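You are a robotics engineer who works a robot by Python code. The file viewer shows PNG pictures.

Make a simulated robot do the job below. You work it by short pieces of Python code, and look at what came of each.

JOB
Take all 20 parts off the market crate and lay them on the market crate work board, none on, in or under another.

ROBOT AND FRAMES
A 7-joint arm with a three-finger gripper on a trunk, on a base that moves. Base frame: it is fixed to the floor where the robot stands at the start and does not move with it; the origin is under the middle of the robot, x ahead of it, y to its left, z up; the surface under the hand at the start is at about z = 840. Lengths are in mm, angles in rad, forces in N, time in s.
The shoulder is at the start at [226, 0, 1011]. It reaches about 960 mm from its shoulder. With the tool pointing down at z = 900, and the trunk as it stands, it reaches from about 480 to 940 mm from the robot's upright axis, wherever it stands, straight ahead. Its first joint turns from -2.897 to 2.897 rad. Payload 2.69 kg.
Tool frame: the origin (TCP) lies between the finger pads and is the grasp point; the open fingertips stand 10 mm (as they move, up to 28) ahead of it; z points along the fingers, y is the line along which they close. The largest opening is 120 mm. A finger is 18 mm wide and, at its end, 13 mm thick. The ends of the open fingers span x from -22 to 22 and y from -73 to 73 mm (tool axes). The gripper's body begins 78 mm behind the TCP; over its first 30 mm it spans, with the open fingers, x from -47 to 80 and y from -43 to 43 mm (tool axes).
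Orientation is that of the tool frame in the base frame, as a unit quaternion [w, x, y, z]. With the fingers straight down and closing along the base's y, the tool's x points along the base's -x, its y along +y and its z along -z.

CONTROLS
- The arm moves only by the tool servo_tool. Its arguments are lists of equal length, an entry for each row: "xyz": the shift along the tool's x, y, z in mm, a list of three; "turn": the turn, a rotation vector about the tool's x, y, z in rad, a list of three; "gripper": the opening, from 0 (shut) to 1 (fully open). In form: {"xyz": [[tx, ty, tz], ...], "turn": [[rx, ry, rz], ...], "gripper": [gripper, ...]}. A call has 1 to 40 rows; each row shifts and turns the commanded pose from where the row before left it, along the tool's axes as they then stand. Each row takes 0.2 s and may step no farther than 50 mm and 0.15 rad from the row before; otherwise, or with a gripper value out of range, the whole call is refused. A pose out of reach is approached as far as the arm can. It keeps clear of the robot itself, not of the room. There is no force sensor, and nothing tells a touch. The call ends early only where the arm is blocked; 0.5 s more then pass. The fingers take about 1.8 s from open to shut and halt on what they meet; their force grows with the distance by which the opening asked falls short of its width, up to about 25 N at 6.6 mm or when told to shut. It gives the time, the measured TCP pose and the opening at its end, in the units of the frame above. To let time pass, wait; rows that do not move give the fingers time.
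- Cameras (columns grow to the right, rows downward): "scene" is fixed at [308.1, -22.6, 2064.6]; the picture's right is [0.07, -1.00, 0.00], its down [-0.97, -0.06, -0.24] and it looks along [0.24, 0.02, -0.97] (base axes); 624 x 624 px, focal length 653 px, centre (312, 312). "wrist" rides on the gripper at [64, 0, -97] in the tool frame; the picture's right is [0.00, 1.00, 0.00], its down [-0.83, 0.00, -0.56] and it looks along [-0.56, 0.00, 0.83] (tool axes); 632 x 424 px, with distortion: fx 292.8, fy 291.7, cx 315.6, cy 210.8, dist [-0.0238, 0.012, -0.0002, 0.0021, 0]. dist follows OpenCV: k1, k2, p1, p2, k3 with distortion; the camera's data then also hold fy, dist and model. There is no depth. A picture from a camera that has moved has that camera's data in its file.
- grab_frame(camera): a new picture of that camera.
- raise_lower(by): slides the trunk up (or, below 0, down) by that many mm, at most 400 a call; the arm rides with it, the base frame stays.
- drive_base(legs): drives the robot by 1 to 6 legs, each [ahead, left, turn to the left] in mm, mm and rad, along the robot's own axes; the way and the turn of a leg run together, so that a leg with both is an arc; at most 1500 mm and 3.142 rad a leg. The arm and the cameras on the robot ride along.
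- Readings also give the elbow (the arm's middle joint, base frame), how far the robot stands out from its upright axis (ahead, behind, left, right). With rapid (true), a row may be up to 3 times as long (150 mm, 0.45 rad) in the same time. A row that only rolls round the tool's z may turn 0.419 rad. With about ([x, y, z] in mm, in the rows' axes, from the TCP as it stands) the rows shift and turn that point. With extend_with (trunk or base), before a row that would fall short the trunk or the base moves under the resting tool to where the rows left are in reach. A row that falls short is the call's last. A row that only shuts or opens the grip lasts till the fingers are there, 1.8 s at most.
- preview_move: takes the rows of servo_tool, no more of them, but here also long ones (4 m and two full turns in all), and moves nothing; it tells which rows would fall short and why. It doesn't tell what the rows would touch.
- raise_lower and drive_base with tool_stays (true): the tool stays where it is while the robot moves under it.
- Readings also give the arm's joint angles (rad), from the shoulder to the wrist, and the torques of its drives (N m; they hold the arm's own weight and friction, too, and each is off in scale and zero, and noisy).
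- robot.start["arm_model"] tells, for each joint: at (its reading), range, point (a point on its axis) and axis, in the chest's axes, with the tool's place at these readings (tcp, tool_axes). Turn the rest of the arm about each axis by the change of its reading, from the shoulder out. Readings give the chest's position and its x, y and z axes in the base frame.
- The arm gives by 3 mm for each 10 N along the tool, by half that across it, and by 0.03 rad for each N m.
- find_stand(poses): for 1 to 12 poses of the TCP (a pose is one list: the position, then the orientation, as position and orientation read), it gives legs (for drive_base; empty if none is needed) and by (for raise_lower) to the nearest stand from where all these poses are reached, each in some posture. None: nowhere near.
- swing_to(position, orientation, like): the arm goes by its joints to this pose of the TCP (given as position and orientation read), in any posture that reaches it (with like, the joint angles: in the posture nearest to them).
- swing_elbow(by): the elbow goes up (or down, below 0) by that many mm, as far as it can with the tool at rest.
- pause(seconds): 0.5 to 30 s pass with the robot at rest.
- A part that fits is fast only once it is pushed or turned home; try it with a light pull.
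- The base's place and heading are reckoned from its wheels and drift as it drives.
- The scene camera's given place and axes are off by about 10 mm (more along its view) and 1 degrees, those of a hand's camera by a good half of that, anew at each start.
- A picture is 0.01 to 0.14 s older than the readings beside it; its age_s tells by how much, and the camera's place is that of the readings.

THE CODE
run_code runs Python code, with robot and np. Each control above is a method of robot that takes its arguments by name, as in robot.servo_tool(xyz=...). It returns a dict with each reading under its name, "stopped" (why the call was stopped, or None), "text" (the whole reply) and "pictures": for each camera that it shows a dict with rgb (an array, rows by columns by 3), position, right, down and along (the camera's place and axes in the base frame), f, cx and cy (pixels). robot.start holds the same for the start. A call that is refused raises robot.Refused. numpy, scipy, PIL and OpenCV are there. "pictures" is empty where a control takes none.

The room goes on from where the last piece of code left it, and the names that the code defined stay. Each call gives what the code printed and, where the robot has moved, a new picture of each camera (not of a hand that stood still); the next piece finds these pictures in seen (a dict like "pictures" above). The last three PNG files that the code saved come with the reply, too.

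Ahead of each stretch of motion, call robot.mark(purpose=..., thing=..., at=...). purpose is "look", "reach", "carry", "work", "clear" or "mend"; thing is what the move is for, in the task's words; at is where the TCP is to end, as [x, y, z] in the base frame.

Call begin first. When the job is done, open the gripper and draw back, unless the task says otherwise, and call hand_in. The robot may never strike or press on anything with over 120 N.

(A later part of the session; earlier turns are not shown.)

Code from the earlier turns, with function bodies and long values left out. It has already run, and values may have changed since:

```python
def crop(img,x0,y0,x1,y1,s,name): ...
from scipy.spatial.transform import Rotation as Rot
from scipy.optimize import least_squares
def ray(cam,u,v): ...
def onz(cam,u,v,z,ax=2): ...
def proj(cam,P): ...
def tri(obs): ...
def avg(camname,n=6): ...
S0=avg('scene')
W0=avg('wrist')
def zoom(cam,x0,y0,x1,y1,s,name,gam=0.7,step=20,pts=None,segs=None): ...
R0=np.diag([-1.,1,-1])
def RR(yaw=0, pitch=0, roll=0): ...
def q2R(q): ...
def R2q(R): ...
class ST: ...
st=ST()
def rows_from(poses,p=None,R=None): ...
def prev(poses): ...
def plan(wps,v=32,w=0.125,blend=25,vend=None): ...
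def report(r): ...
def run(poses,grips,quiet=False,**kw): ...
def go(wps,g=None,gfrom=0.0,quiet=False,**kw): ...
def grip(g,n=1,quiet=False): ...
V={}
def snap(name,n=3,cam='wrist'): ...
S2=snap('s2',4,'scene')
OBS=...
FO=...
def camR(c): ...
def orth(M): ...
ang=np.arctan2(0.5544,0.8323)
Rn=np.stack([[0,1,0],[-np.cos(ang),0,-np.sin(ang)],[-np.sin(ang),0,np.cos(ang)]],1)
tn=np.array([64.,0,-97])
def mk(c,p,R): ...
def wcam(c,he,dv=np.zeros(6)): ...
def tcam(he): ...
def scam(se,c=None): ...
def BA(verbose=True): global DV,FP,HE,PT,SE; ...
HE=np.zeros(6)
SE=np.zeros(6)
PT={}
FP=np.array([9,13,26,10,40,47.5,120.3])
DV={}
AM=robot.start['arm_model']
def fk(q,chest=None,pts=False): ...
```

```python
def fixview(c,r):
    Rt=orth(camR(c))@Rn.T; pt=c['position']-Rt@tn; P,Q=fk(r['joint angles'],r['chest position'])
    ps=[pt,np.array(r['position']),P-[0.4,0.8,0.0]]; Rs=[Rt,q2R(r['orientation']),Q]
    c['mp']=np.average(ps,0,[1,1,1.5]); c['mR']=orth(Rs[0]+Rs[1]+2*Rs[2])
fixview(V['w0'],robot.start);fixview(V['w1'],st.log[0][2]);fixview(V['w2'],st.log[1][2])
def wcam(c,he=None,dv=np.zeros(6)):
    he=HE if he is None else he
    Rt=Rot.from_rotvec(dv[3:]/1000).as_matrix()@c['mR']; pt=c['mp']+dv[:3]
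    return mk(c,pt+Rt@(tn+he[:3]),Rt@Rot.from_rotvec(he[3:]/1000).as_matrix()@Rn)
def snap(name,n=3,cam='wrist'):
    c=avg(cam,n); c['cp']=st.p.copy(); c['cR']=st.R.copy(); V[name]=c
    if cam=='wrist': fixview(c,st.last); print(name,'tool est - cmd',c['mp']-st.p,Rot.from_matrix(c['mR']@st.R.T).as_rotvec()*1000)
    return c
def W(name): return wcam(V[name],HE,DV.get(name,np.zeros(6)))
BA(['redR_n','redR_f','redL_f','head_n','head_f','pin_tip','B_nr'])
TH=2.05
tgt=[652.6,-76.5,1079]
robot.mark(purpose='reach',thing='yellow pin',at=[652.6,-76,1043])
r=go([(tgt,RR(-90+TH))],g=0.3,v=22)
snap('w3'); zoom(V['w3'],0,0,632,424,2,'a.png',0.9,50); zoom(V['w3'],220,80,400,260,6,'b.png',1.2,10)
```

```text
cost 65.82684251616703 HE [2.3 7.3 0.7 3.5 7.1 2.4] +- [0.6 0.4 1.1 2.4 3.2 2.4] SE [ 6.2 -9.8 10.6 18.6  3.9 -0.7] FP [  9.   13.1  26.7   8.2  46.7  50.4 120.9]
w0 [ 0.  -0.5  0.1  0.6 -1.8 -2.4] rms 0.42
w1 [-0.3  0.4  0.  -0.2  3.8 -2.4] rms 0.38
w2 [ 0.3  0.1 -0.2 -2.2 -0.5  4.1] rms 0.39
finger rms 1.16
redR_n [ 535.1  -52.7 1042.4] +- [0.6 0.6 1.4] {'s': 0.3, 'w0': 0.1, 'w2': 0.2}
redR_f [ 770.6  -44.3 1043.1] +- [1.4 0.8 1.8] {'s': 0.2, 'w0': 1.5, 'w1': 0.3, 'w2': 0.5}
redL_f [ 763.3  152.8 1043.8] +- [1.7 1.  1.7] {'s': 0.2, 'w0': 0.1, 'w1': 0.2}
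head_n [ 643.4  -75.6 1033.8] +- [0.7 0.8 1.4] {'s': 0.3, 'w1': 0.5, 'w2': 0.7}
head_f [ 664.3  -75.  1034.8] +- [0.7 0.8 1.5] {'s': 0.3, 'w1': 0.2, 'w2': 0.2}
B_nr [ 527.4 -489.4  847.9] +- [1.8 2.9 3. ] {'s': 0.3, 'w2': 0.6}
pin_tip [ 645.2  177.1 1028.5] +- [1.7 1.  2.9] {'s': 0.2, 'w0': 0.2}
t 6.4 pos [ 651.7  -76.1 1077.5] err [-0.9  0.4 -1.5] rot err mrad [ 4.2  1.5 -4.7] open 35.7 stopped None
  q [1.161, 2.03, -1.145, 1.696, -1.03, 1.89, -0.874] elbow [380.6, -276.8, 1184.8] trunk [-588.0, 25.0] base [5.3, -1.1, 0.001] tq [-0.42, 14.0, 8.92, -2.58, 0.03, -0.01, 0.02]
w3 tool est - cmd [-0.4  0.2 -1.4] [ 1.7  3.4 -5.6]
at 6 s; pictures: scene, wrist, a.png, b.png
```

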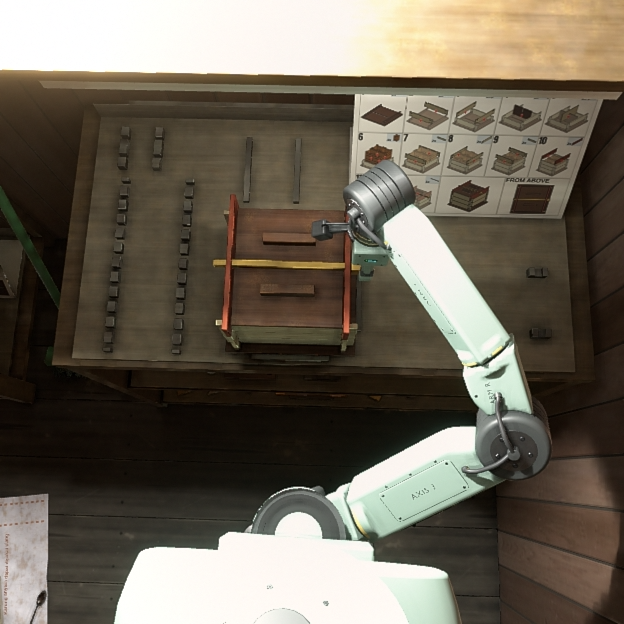

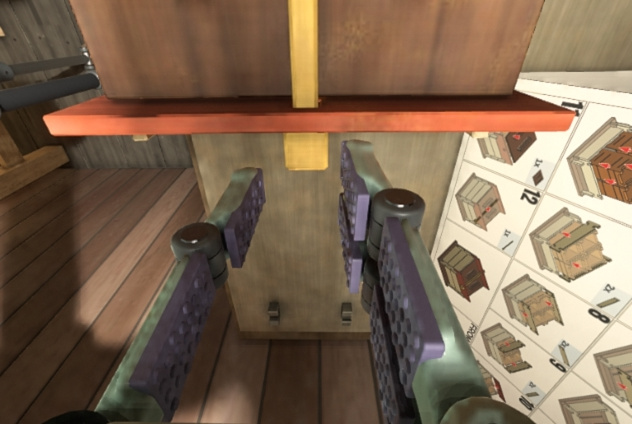

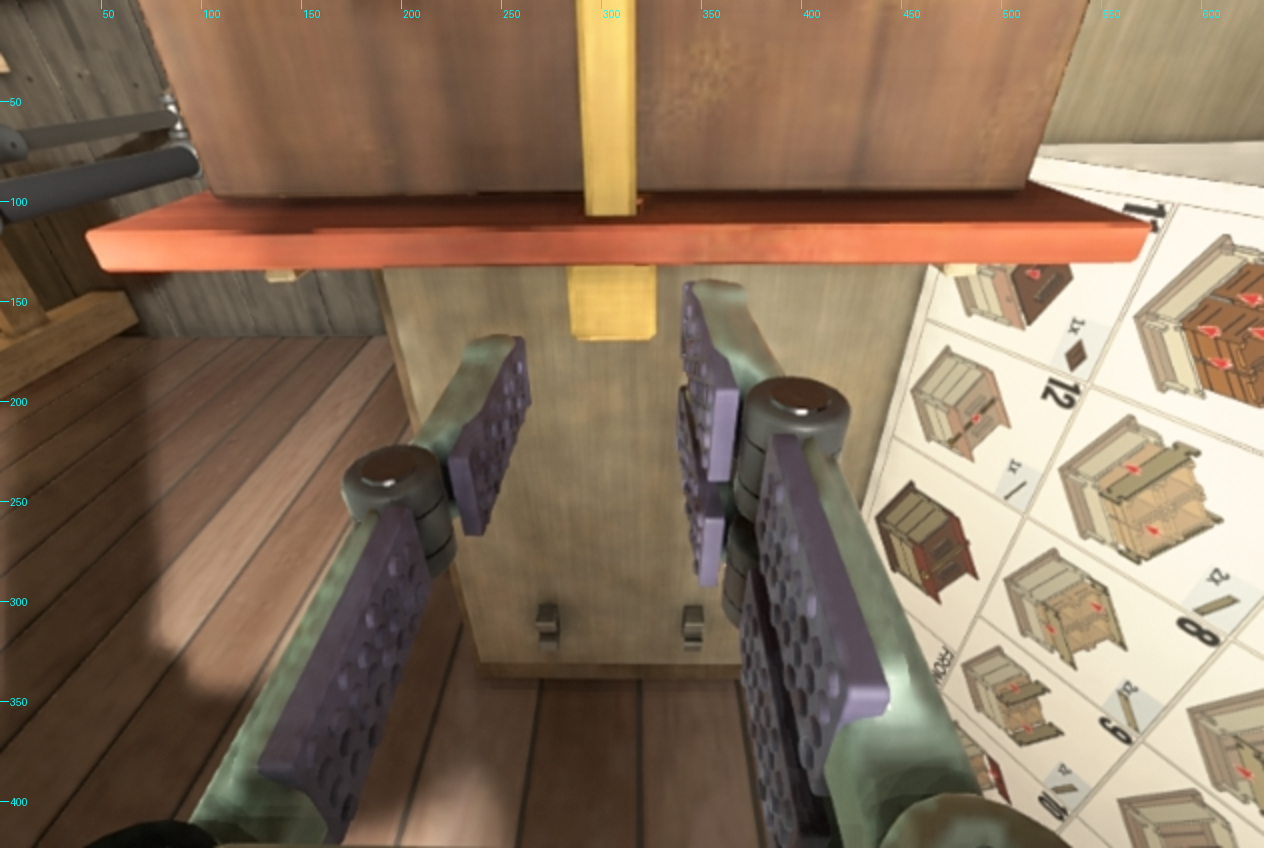

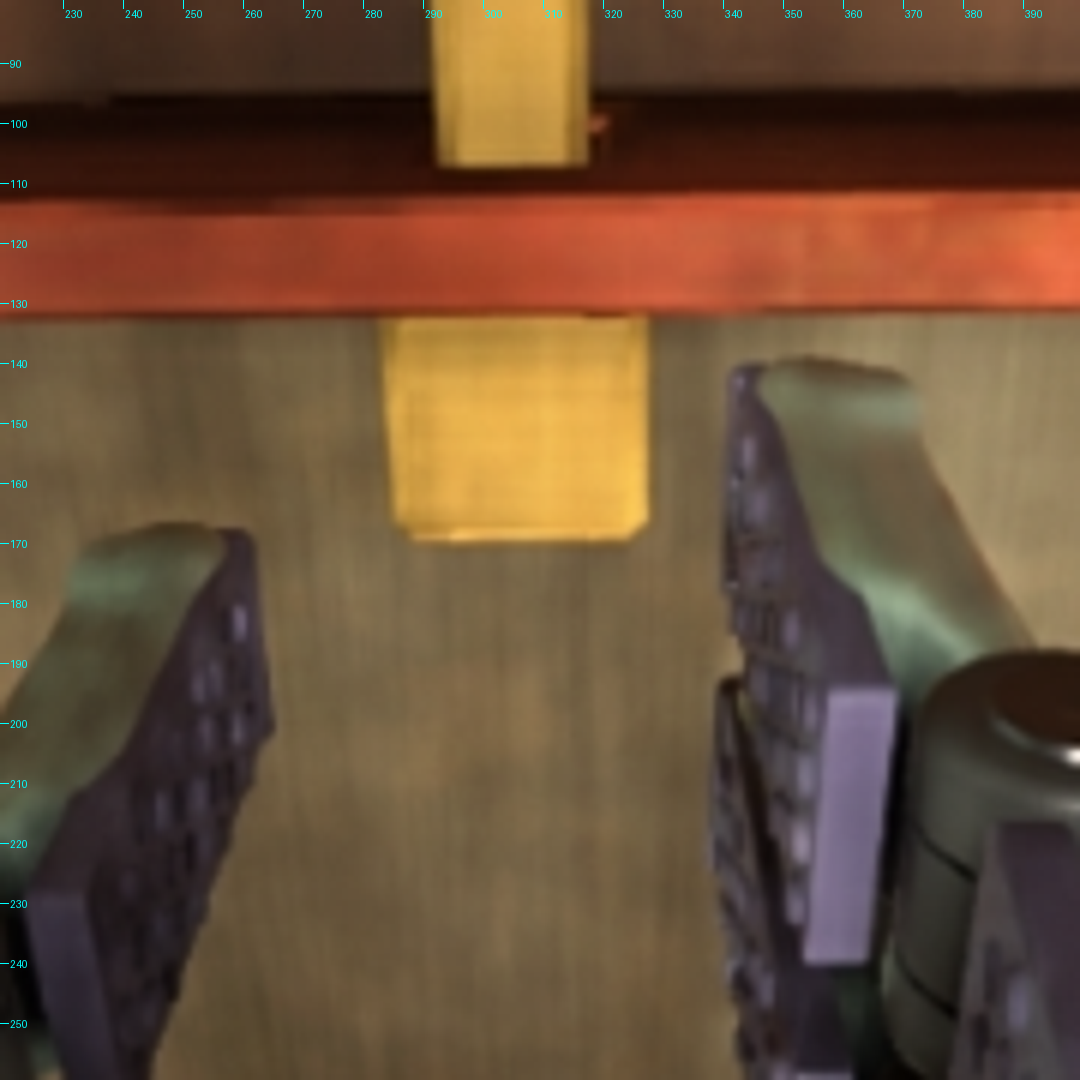

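```python
def addobs(v,**kw):
    for k,uv in kw.items(): OBS.setdefault(k,{})[v]=uv
addobs('w3',redR_n=(46.7,125),redR_f=(570.5,120.5),head_n=(285.3,169.7),head_f=(327.5,169.3),lid_nr=(106,98),lid_fr=(513,94),B_nr=(240,331),s9nr=(141,140.5))
BA(['redR_n','redR_f','redL_f','head_n','head_f','pin_tip','B_nr','lid_nr','lid_fr'])
c=W('w3'); zt=PT['redR_n'][2]
def intool(name,P):
    c=V[name]; dv=DV.get(name,np.zeros(6)); R=Rot.from_rotvec(dv[3:]/1000).as_matrix()@c['mR']; return R.T@(np.array(P)-c['mp']-dv[:3])
for uv in [(305,131.8),(305,112)]:
    P=onz(c,*uv,zt); print(P,intool('w3',P))
print(intool('w3',PT['head_n']),intool('w3',PT['head_f']))
for uv in [(292,107),(317.5,107),(288,1),(318.5,1)]: print(onz(c,*uv,1029.5))
```

```text
cost 73.45340755606573 HE [2.1 7.3 1.  3.7 7.5 2.3] +- [0.6 0.4 1.  2.3 3.  2.4] SE [ 6.2 -8.6  9.4 17.1  3.3  0.3] FP [  9.   13.1  26.8   8.4  46.7  50.2 120.7]
w0 [ 0.1 -0.7  0.2  0.1 -2.2 -1.6] rms 0.45
w1 [-0.3  0.5  0.1 -0.4  3.6 -1.6] rms 0.48
w2 [ 0.3  0.3  0.  -2.6 -1.2  5.6] rms 0.33
w3 [-0.1 -0.2 -0.4  0.6  0.6 -1.6] rms 0.36
finger rms 1.16
redR_n [ 535.3  -52.5 1042.9] +- [0.6 0.5 1.2] {'s': 0.3, 'w0': 0.0, 'w2': 0.4, 'w3': 0.3}
redR_f [ 770.5  -44.1 1042.9] +- [1.2 0.7 1.6] {'s': 0.2, 'w0': 1.4, 'w1': 0.6, 'w2': 0.4, 'w3': 0.4}
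redL_f [ 763.   152.7 1043.9] +- [1.5 0.9 1.7] {'s': 0.2, 'w0': 0.1, 'w1': 0.2}
lid_nr [ 549.1  -45.7 1017.2] +- [0.6 0.5 1.3] {'s': 0.5, 'w0': 0.3, 'w2': 0.5, 'w3': 0.1}
lid_fr [ 756.6  -38.4 1017.1] +- [1.2 0.7 1.9] {'s': 0.8, 'w0': 1.3, 'w1': 1.6, 'w2': 0.4, 'w3': 0.9}
head_n [ 643.1  -75.4 1034.7] +- [0.5 0.7 1.2] {'s': 0.4, 'w1': 1.1, 'w2': 0.5, 'w3': 0.7}
head_f [ 664.6  -74.8 1034.9] +- [0.5 0.7 1.3] {'s': 0.3, 'w1': 0.3, 'w2': 0.1, 'w3': 0.2}
B_nr [ 528.6 -489.5  848.3] +- [1.6 2.6 2.7] {'s': 0.1, 'w2': 0.9, 'w3': 0.5}
pin_tip [ 645.   176.8 1028.7] +- [1.7 1.  2.9] {'s': 0.2, 'w0': 0.2}
[ 653.2  -52.7 1042.9] [23.6  1.9 34.4]
[ 653.1  -43.8 1042.9] [32.5  2.1 34.4]
[ 1.2 -8.7 42.5] [ 1.2 12.7 42.3]
[ 646.4  -45.1 1029.5]
[ 658.6  -44.7 1029.5]
[ 645.4   -3.4 1029.5]
[ 657.6   -3.1 1029.5]
at 6 s; pictures: none, as the robot has not moved
```

```python
tgt=[654.3,-76.6,1043.5]
robot.mark(purpose='reach',thing='yellow pin',at=tgt)
r=go([(tgt,RR(-90+TH))],g=0.26,v=14)
r=grip(17.5/120)
snap('w4'); zoom(V['w4'],200,60,420,280,5,'b.png',1.0,10)
```

```text
t 7.6 pos [ 654.1  -76.5 1040.7] err [-0.2  0.1 -2.8] rot err mrad [1.3 4.3 1. ] open 30.5 stopped None
  q [1.173, 1.981, -1.182, 1.768, -1.072, 1.838, -0.86] elbow [378.9, -284.5, 1169.4] trunk [-588.0, 25.0] base [5.3, -1.1, 0.001] tq [-0.31, 14.08, 9.18, -2.67, -0.07, -0.06, 0.02]
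t 8.7 pos [ 654.1  -76.5 1040.6] err [-0.2  0.1 -2.9] rot err mrad [ 1.3  4.3 -1.8] open 22.0 stopped None
  q [1.173, 1.981, -1.182, 1.768, -1.072, 1.838, -0.86] elbow [378.9, -284.5, 1169.4] trunk [-588.0, 25.0] base [5.3, -1.1, 0.001] tq [-0.3, 14.48, 9.01, -2.95, -0.08, -0.03, 0.03]
w4 tool est - cmd [-0.2 -0.1 -1.6] [ 0.7  3.3 -0.2]
at 9 s; pictures: scene, wrist, b.png
```

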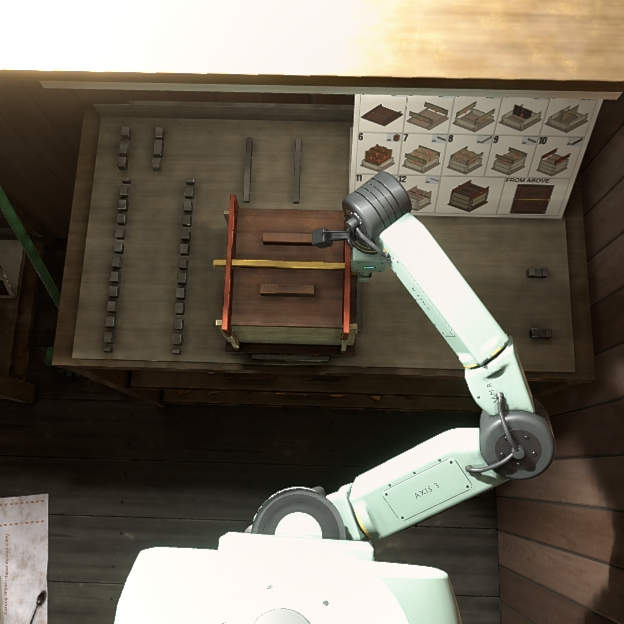

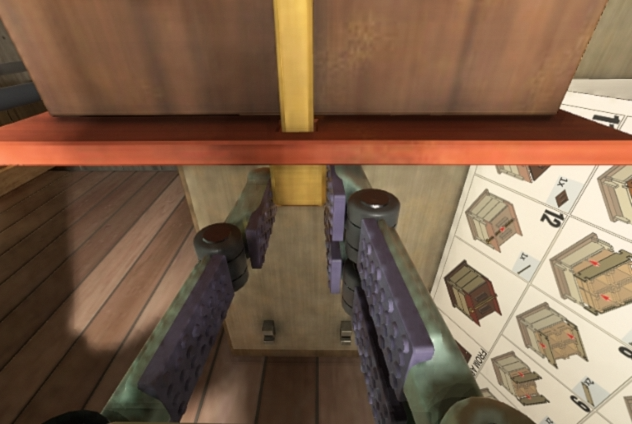

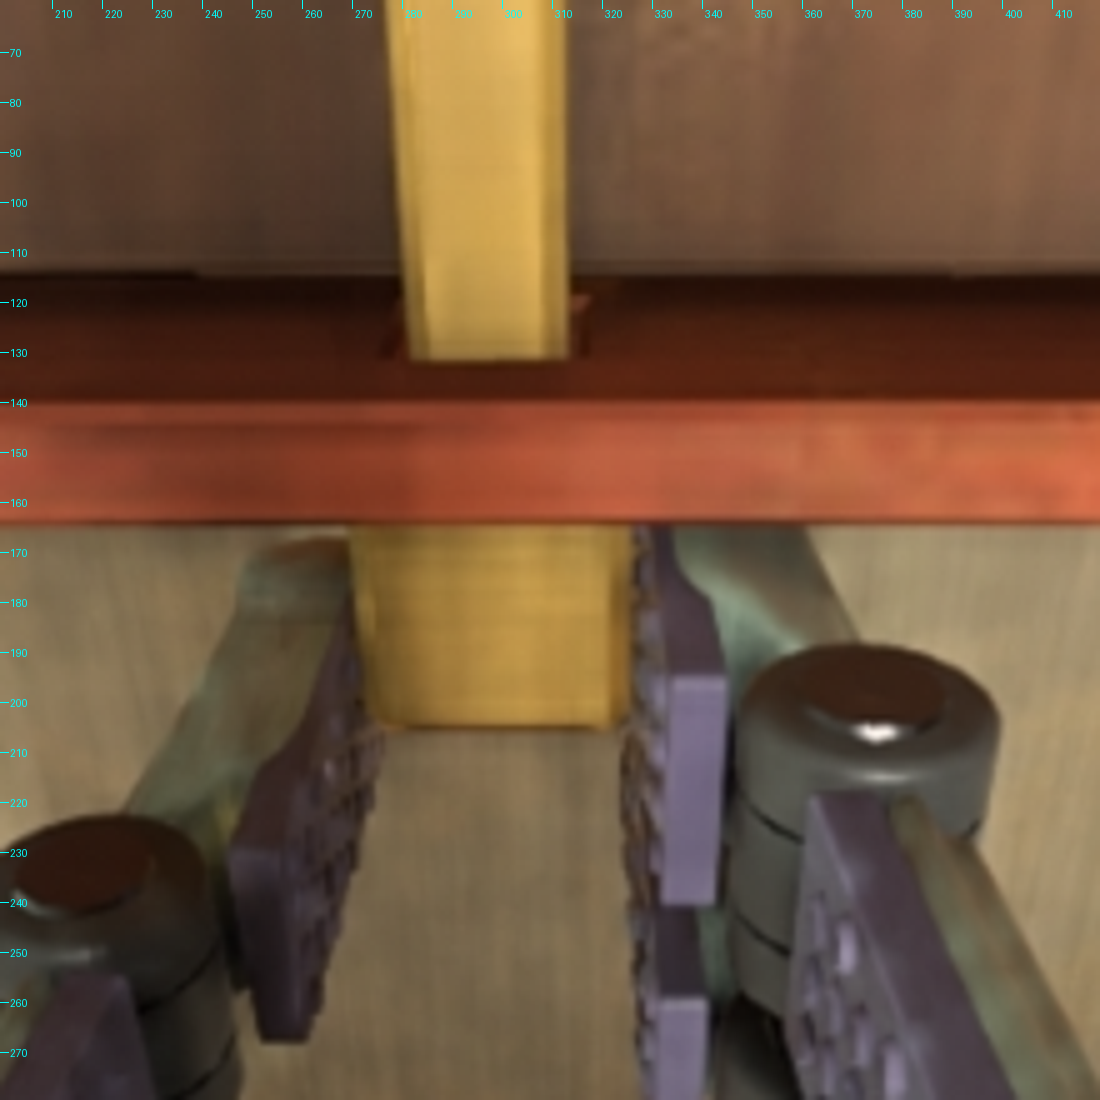

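```python
ex=np.array([np.cos(np.radians(TH)),np.sin(np.radians(TH)),0]); ey=np.array([-ex[1],ex[0],0]); ez=np.array([0,0,1.])
pin0=st.p.copy()
robot.mark(purpose='work',thing='yellow pin',at=(pin0-ey*250).tolist())
r=go([(pin0-ey*80+ez*0.6,st.R)],v=14)
snap('w5'); zoom(V['w5'],200,0,420,260,4.5,'b.png',1.0,10); S=snap('s5',2,'scene'); zoom(S,200,180,420,360,5,'a.png',0.8,10)
```

```text
t 10.4 pos [ 655.8 -156.4 1042. ] err [-1.4  0.1 -2.1] rot err mrad [1.3 4.3 1. ] open 22.0 stopped None
  q [1.274, 1.934, -1.178, 1.688, -1.14, 1.892, -1.049] elbow [351.9, -309.4, 1152.3] trunk [-588.0, 25.0] base [5.3, -1.1, 0.001] tq [-0.68, 15.76, 9.33, -2.25, -0.06, -0.08, 0.07]
w5 tool est - cmd [-1.3  0.3 -1.2] [0.5 3.  1.5]
at 11 s; pictures: scene, wrist, b.png, a.png
```

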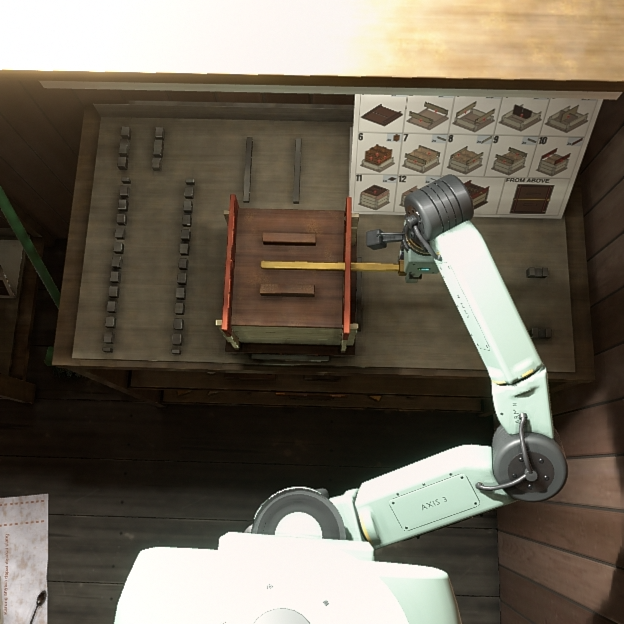

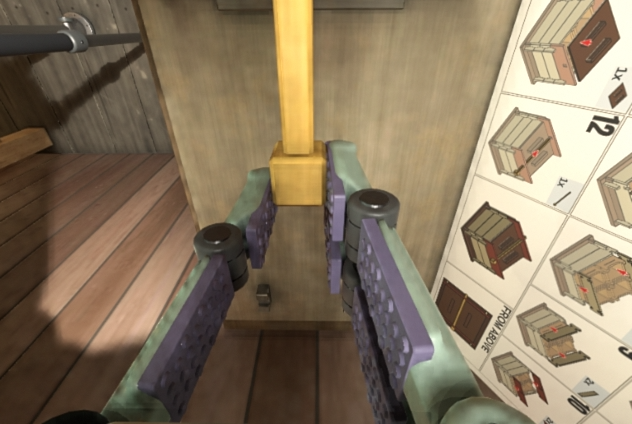

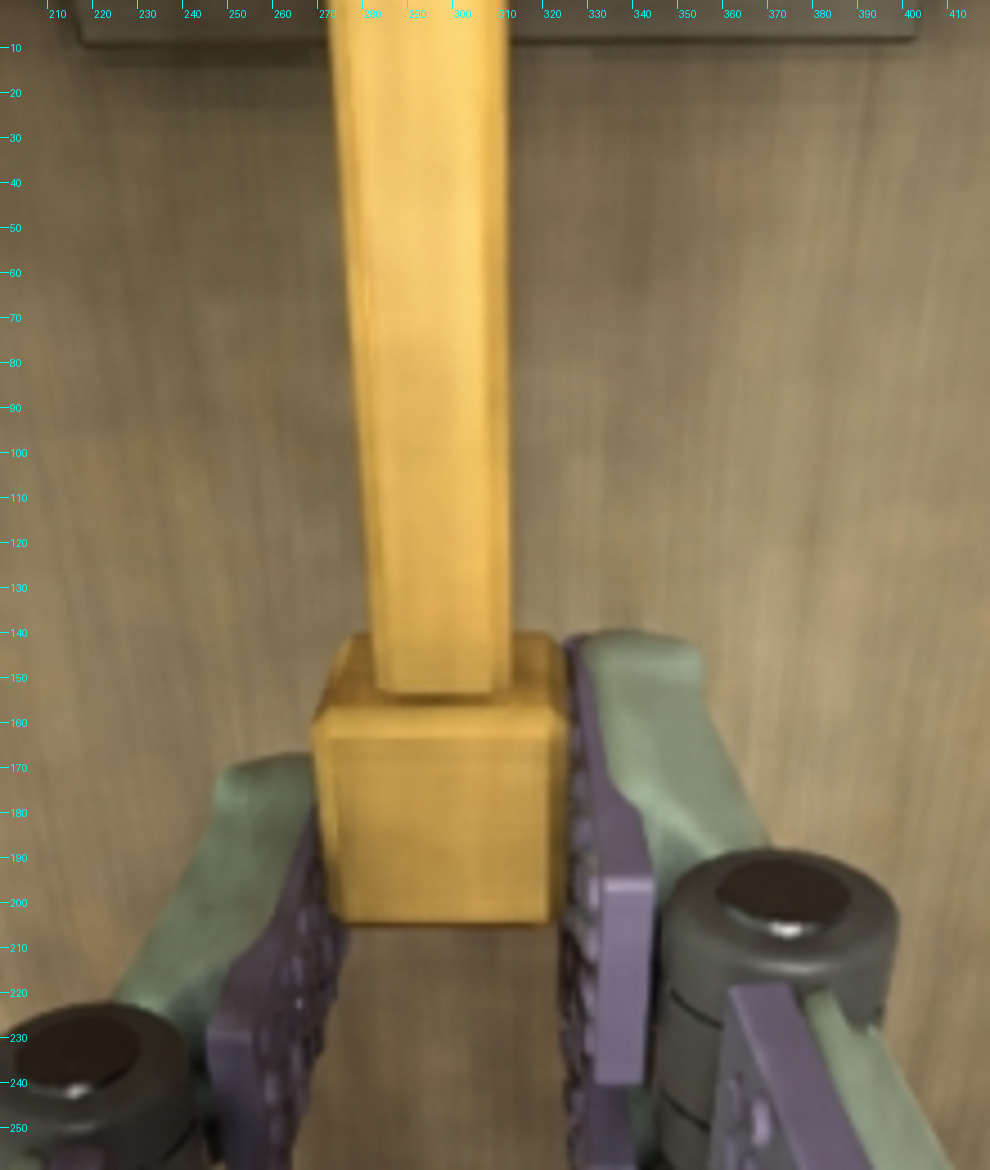

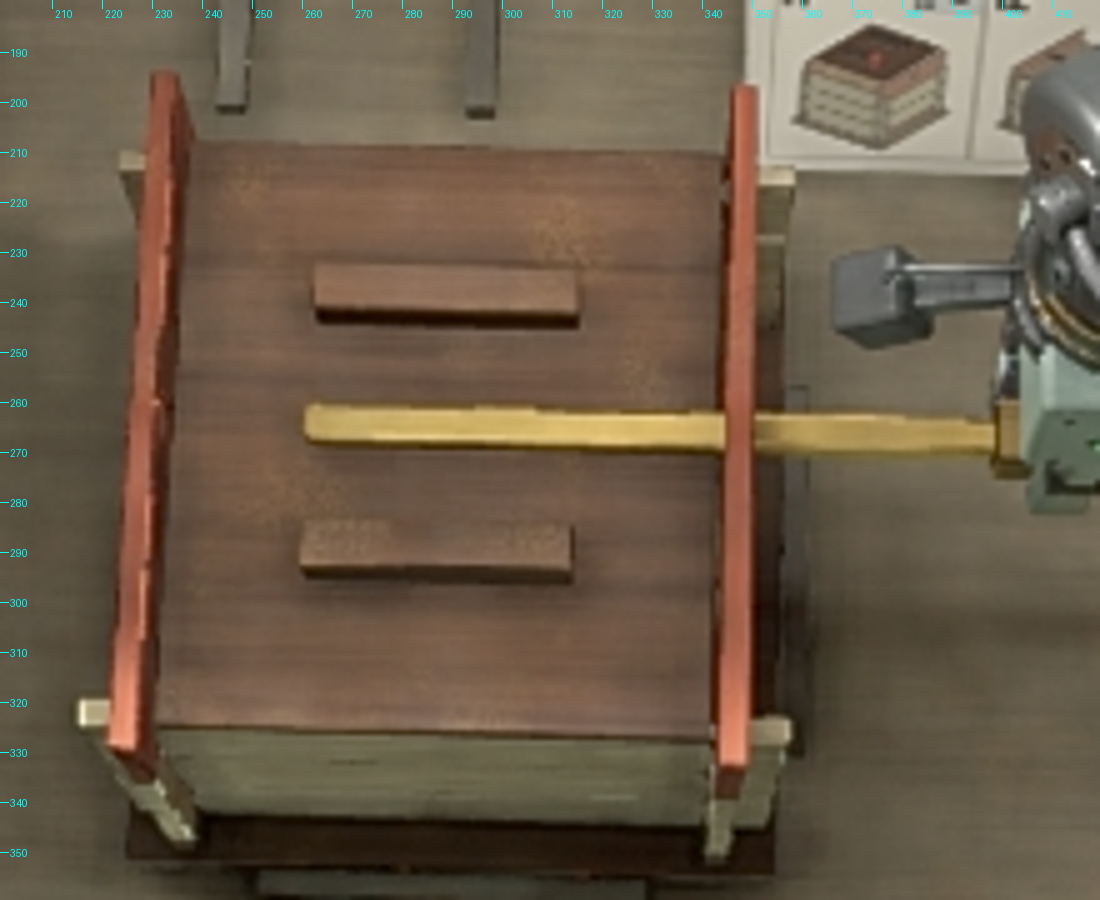

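```python
tgt=[780,-368,905]
robot.mark(purpose='work',thing='yellow pin',at=(pin0-ey*256).tolist())
r=go([(pin0-ey*256+ez*0.6+ex*1.0,st.R)],v=22,quiet=True)
robot.mark(purpose='carry',thing='yellow pin',at=[780,-368,879])
Rp=RR(-90+TH,-1.2)
r=go([(st.p+[25,-36,-5],st.R,20),([780,-368,960],Rp,40),(tgt,Rp)],v=30)
snap('w6'); zoom(V['w6'],0,0,632,424,2,'a.png',0.9,50);zoom(V['w5'],200,270,380,350,6,'b.png',1.0,10)
```

```text
t 15.2 pos [ 780.9 -368.4  905.1] err [ 0.9 -0.4  0.1] rot err mrad [-0.3 -1.1 -1.8] open 22.0 stopped None
  q [1.054, 1.758, -1.515, 0.932, -1.473, 1.721, -1.717] elbow [431.6, -287.3, 1080.6] trunk [-588.0, 25.0] base [5.3, -1.1, 0.001] tq [-0.62, 24.02, 8.63, 0.0, 0.06, 0.0, 0.02]
w6 tool est - cmd [ 0.7 -0.2 -0.2] [-0.8 -2.   0.2]
at 15 s; pictures: scene, wrist, a.png, b.png
```

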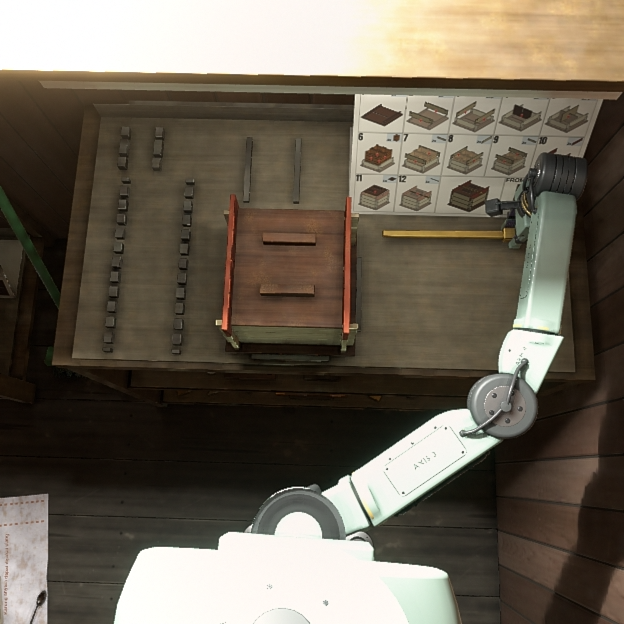

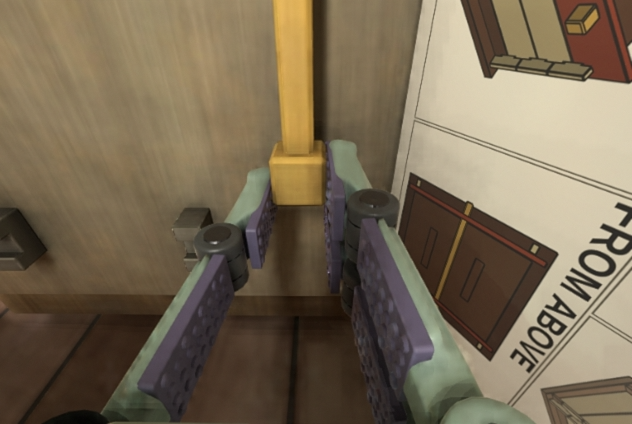

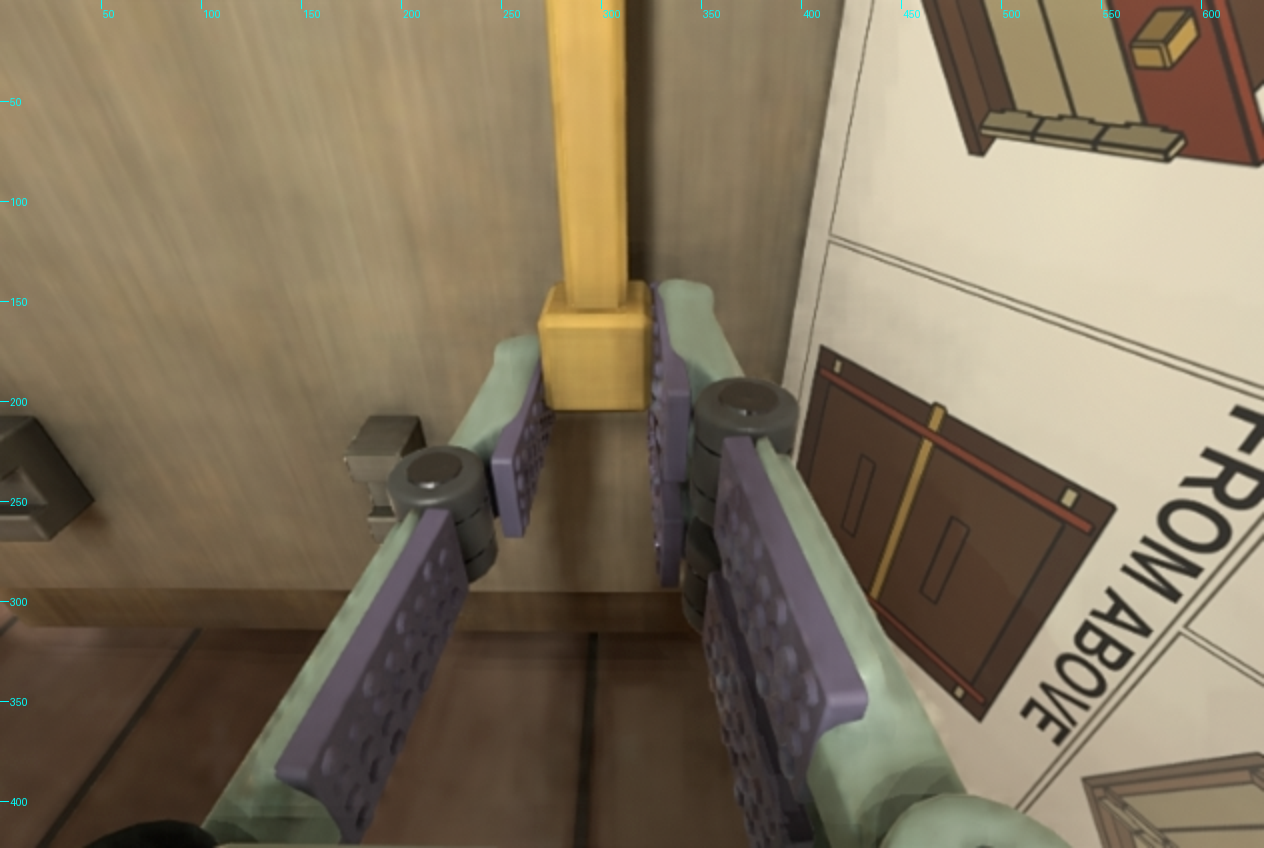

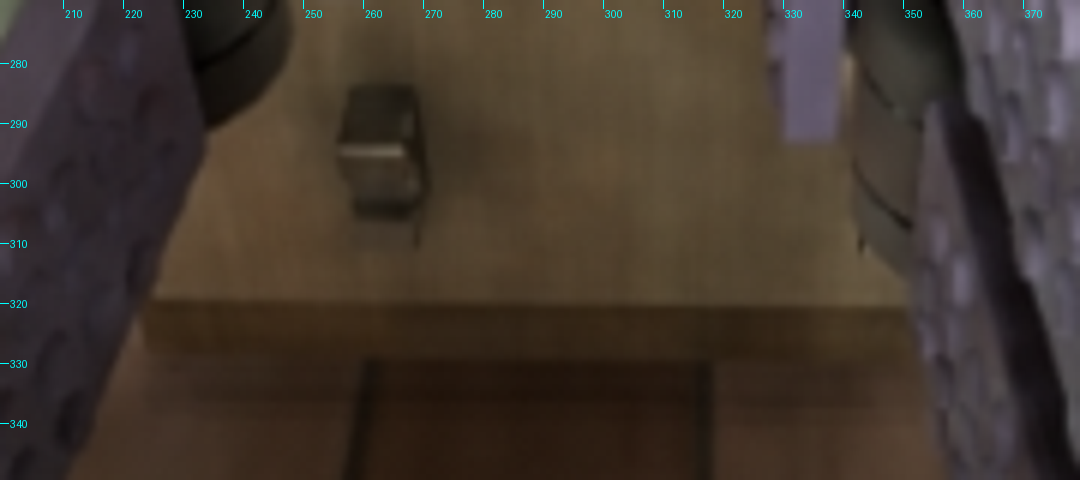

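```python
addobs('w6',B_cr1=(196.5,207.5)); addobs('w2',B_cr1=(350.7,278.3),B_cr2=(285,279)); addobs('w5',B_cr2=(263,283.5),B_nr=(223.5,319.2))
BA(['redR_n','B_nr','B_cr1','B_cr2','B_nl','r2f'])
for z in (842,845,848): print(z,onz(W('w6'),300,296,z),onz(W('w5'),330,320.3,z),onz(W('w2'),350,306.7,z))
```

```text
cost 75.27745351439826 HE [2.4 7.4 1.1 3.7 6.4 2.9] +- [0.6 0.3 1.  2.2 2.7 2.2] SE [ 5.1 -7.4  9.6 16.2  2.5 -0.4] FP [  9.   13.1  26.9   8.4  46.7  50.3 120.8]
w0 [ 0.1 -0.7  0.2  0.2 -1.9 -1.7] rms 0.44
w1 [-0.3  0.4  0.1 -0.5  3.6 -1.9] rms 0.47
w2 [ 0.3  0.3  0.1 -4.  -1.4  5.4] rms 0.3
w3 [-0.1 -0.3 -0.3  0.1  0.8 -1.9] rms 0.37
w5 [ 0.   0.1 -0.1  1.  -0.3  0.2] rms 0.3
w6 [ 0.   0.1 -0.1  0.1 -0.1 -0.1] rms 0.06
finger rms 1.17
redR_n [ 535.2  -52.5 1042.8] +- [0.5 0.5 1.2] {'s': 0.3, 'w0': 0.0, 'w2': 0.4, 'w3': 0.3}
B_nl [494.7 462.  849.4] +- [1.4 2.2 2.2] {'s': 0.3, 'w0': 0.3}
B_nr [ 528.  -489.5  849.6] +- [1.5 2.1 2.2] {'s': 0.2, 'w2': 0.7, 'w3': 0.6, 'w5': 0.4}
r2f [865.  273.7 866.2] +- [2.6 1.8 3. ] {'s': 0.2, 'w0': 0.3, 'w1': 0.1}
B_cr1 [ 714.7 -402.5  849.6] +- [1.  1.5 2.2] {'w6': 0.1, 'w2': 0.2}
B_cr2 [ 594.9 -405.2  849.5] +- [1.3 2.1 2.3] {'w2': 0.5, 'w5': 0.4}
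842 [ 778.8 -493.1  842. ] [ 696.2 -494.8  842. ] [ 720.1 -491.6  842. ]
845 [ 778.9 -489.5  845. ] [ 695.9 -490.7  845. ] [ 719.6 -487.8  845. ]
848 [ 779.  -485.8  848. ] [ 695.5 -486.6  848. ] [ 719.1 -484.   848. ]
at 15 s; pictures: none, as the robot has not moved
```

```python
r=go([([780,-368,878],Rp)],v=12)
robot.mark(purpose='clear',thing='yellow pin',at=[775,-360,960])
r=grip(0.30,quiet=True)
def crate(a,b,z): return np.array([CC[0],CC[1],0])+ex*a+ey*b+ez*z
CC=(PT['redR_n'][:2]+PT['redL_f'][:2])/2; print('centre',CC)
def tocrate(P): d=np.array(P)-[CC[0],CC[1],0]; return np.array([d@ex,d@ey,d[2]])
for k in ['redR_n','redR_f','redL_f','redL_n','lid_nr','lid_fr','lid_nl','h_l','h_r','hb_l','hb_r','hn_l','hn_r','s9nr','s9fr','s9nl','s9fl','base_nr','rail1f','rail2f','r2f','r2n','r1n','B_nl','B_nr','B_fl','sheet_br']: print(k,tocrate(PT[k]))
r=go([([780,-368,935],Rp,30,22),([740,-260,1110],RR(-90+TH),70)],g=0.3,v=34) if False else None
```

```text
t 16.3 pos [ 779.6 -368.2  879.9] err [-0.4 -0.2  1.9] rot err mrad [ 2.6 -3.8 -1.8] open 22.0 stopped None
  q [1.07, 1.724, -1.529, 0.965, -1.485, 1.686, -1.703] elbow [426.5, -294.1, 1066.5] trunk [-588.0, 25.0] base [5.3, -1.1, 0.001] tq [-0.13, 20.53, 6.5, 0.68, 0.03, 0.11, 0.05]
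centre [649.2  50. ]
redR_n [-117.6  -98.4 1042.8]
redR_f [ 117.9  -98.6 1043. ]
redL_f [ 117.6   98.4 1044.1]
redL_n [-119.    98.  1045.6]
lid_nr [-103.5  -92.1 1017.1]
lid_fr [ 104.2  -92.4 1017.2]
lid_nl [-102.3   92.1 1009.7]
h_l [  37.9   44.9 1035.4]
h_r [  36.9  -44.4 1036.6]
hb_l [  38.2   44.6 1017.5]
hb_r [  37.9  -44.8 1017.7]
hn_l [ -50.8   45.7 1033.2]
hn_r [ -52.2  -45.4 1036.2]
s9nr [ -98.7 -118.2 1008.1]
s9fr [  98.2 -117.9 1010.7]
s9nl [ -99.6  117.7 1013.5]
s9fl [ 100.9  118.3 1004.9]
base_nr [-122.1 -120.9  864.4]
rail1f [322.1 100.4 865.3]
rail2f [324.3   0.3 862.7]
r2f [223.7 215.8 866.2]
r2n [-124.1  216.   864.1]
r1n [-123.9  347.8  862.5]
B_nl [-139.7  417.3  849.4]
B_nr [-140.4 -534.9  849.6]
B_fl [371.7 417.6 849.8]
sheet_br [ 166.5 -525.2  856. ]
at 17 s; pictures: scene, wrist
```

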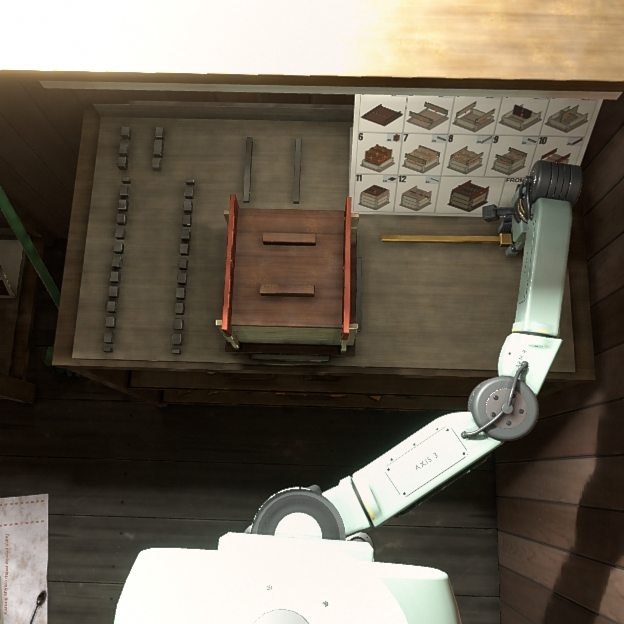

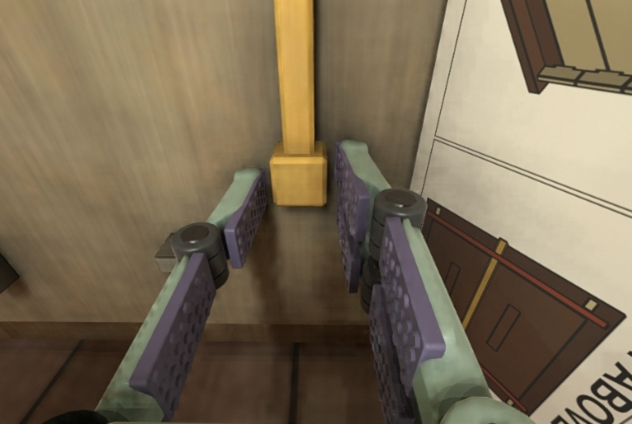

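```python
RY=RR(-90+TH)
tgt=crate(-44.5,0,1048.5)
robot.mark(purpose='reach',thing='lid',at=tgt.tolist())
r=go([([780,-368,940],Rp,30,22),([690,-170,1118],RY,70),(crate(-44.5,0,1118),RY,35),(tgt,RY,0,16)],g=0.27,v=34)
snap('w7'); zoom(V['w7'],0,0,632,424,2,'a.png',0.9,50)
```

```text
t 22.0 pos [ 605.3   48.  1047.8] err [ 0.6 -0.4 -0.7] rot err mrad [-2.9  5.6 -1.8] open 32.0 stopped None
  q [0.995, 2.03, -1.112, 1.923, -0.967, 1.796, -0.499] elbow [423.8, -246.6, 1183.1] trunk [-588.0, 25.0] base [5.3, -1.1, 0.001] tq [-0.38, 12.29, 8.67, -3.88, -0.11, -0.08, 0.03]
w7 tool est - cmd [-0.6 -0.5 -1.2] [-2.6  3.8 -0.2]
at 22 s; pictures: scene, wrist, a.png
```

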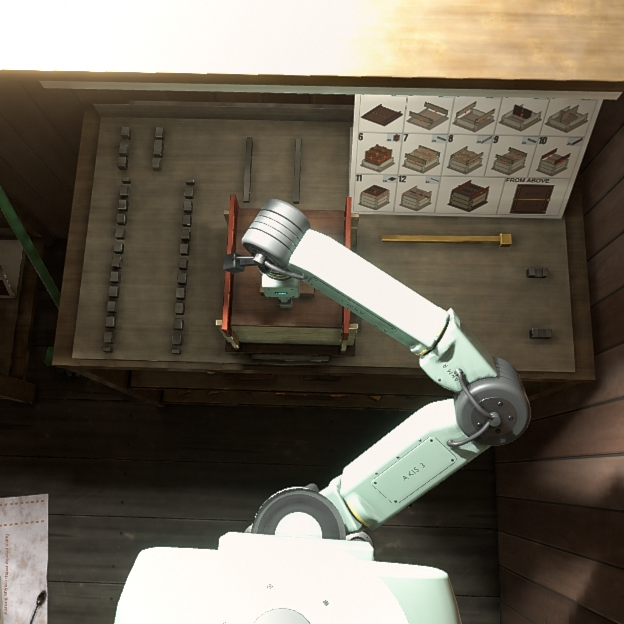

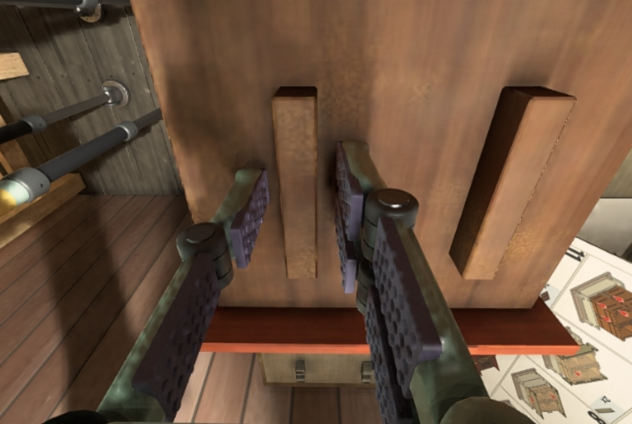

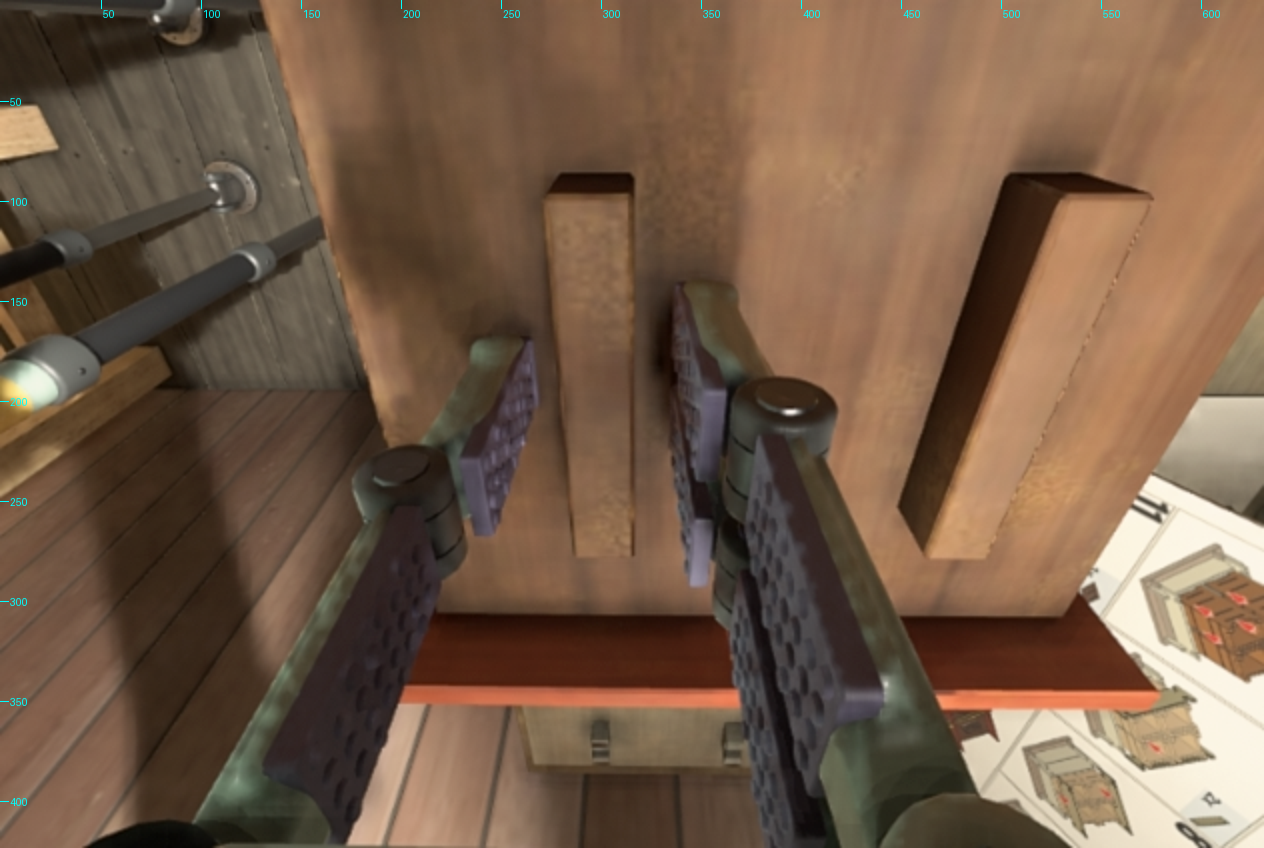

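```python
r=grip(0.0)
robot.mark(purpose='carry',thing='lid',at=crate(207.5,50,903).tolist())
r=go([(crate(-44.5,0,1105),RY)],v=14)
snap('w8'); zoom(V['w8'],0,0,632,424,2,'a.png',0.9,50)
addobs('w7',hn_l=(271.5,96.5),hn_r=(287,277),h_l=(529.5,96.5),h_r=(463,278.5),hb_l=(503,86.5),hb_r=(449,254.5),lid_fr=(530,308),redR_f=(577.5,349.5))
BA(['redR_n','redR_f','redL_f','h_l','hb_l','hn_l','lid_fr','rail1f','rail2f','B_nl'])
```

```text
t 23.0 pos [ 605.2   47.9 1047.9] err [ 0.5 -0.5 -0.6] rot err mrad [-2.9  5.6 -1.8] open 16.0 stopped None
  q [0.995, 2.03, -1.112, 1.923, -0.967, 1.796, -0.499] elbow [423.8, -246.6, 1183.1] trunk [-588.0, 25.0] base [5.3, -1.1, 0.001] tq [-0.48, 12.43, 8.23, -3.66, -0.09, -0.05, 0.03]
t 24.5 pos [ 606.7   48.2 1104.5] err [ 2.  -0.2 -0.5] rot err mrad [0. 0. 1.] open 16.0 stopped None
  q [0.972, 2.094, -1.044, 1.792, -0.908, 1.89, -0.531] elbow [421.2, -234.5, 1205.6] trunk [-588.0, 25.0] base [5.3, -1.1, 0.001] tq [-0.57, 13.05, 8.5, -4.3, -0.14, -0.07, 0.05]
w8 tool est - cmd [ 0.  -0.4 -0.5] [0.4 0.4 1.2]
cost 86.12576646235007 HE [2.5 7.3 1.1 4.  6.7 1.5] +- [0.5 0.3 1.  2.1 2.5 2.1] SE [ 5.3 -6.8  7.5 15.1  2.4  1.3] FP [  9.   13.2  27.2   8.7  46.8  50.4 121. ]
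w0 [ 0.1 -1.2  0.1 -0.2 -1.8 -1.5] rms 0.52
w1 [-0.3  0.3  0.2 -0.7  3.5 -1.3] rms 0.45
w2 [ 0.1  0.2  0.1 -4.6 -0.9  6. ] rms 0.33
w3 [-0.3 -0.5 -0.3 -0.1  1.2 -1.5] rms 0.48
w5 [ 0.   0.1 -0.1  0.7 -0.2  0.3] rms 0.3
w6 [ 0.   0.1 -0.1  0.1 -0.1 -0.1] rms 0.06
w7 [ 0.4  0.7 -0.   0.6 -0.4 -0.4] rms 0.38
finger rms 1.17
redR_n [ 535.1  -52.7 1043.1] +- [0.5 0.5 1.1] {'s': 0.3, 'w0': 0.1, 'w2': 0.5, 'w3': 0.3}
redR_f [ 770.2  -44.  1043.1] +- [0.8 0.7 1.3] {'s': 0.2, 'w0': 1.3, 'w1': 0.7, 'w2': 0.4, 'w3': 0.6, 'w7': 0.5}
redL_f [ 762.   152.3 1044.4] +- [1.4 0.8 1.6] {'s': 0.2, 'w0': 0.1, 'w1': 0.2}
lid_fr [ 755.5  -38.3 1017.8] +- [0.8 0.6 1.3] {'s': 0.7, 'w0': 1.2, 'w1': 1.3, 'w2': 0.8, 'w3': 1.5, 'w7': 1.0}
h_l [ 683.6   95.8 1036.8] +- [1.  0.5 1.6] {'s': 0.3, 'w0': 1.7, 'w1': 0.7, 'w7': 0.2}
hb_l [ 684.1   95.7 1018.7] +- [1.  0.5 1.7] {'w0': 0.6, 'w1': 0.2, 's': 0.6, 'w7': 0.3}
hn_l [ 594.6   92.7 1037.3] +- [0.5 0.6 1.4] {'s': 0.2, 'w0': 1.7, 'w7': 0.3}
B_nl [493.8 460.5 849.8] +- [1.2 2.1 2.2] {'s': 0.2, 'w0': 0.2}
rail2f [971.9  62.1 863.3] +- [2.8 1.3 3. ] {'s': 0.4, 'w0': 0.3, 'w1': 0.4}
rail1f [966.  161.8 865.8] +- [2.9 1.4 3.4] {'s': 0.1, 'w1': 0.2}
at 25 s; pictures: scene, wrist, a.png
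```

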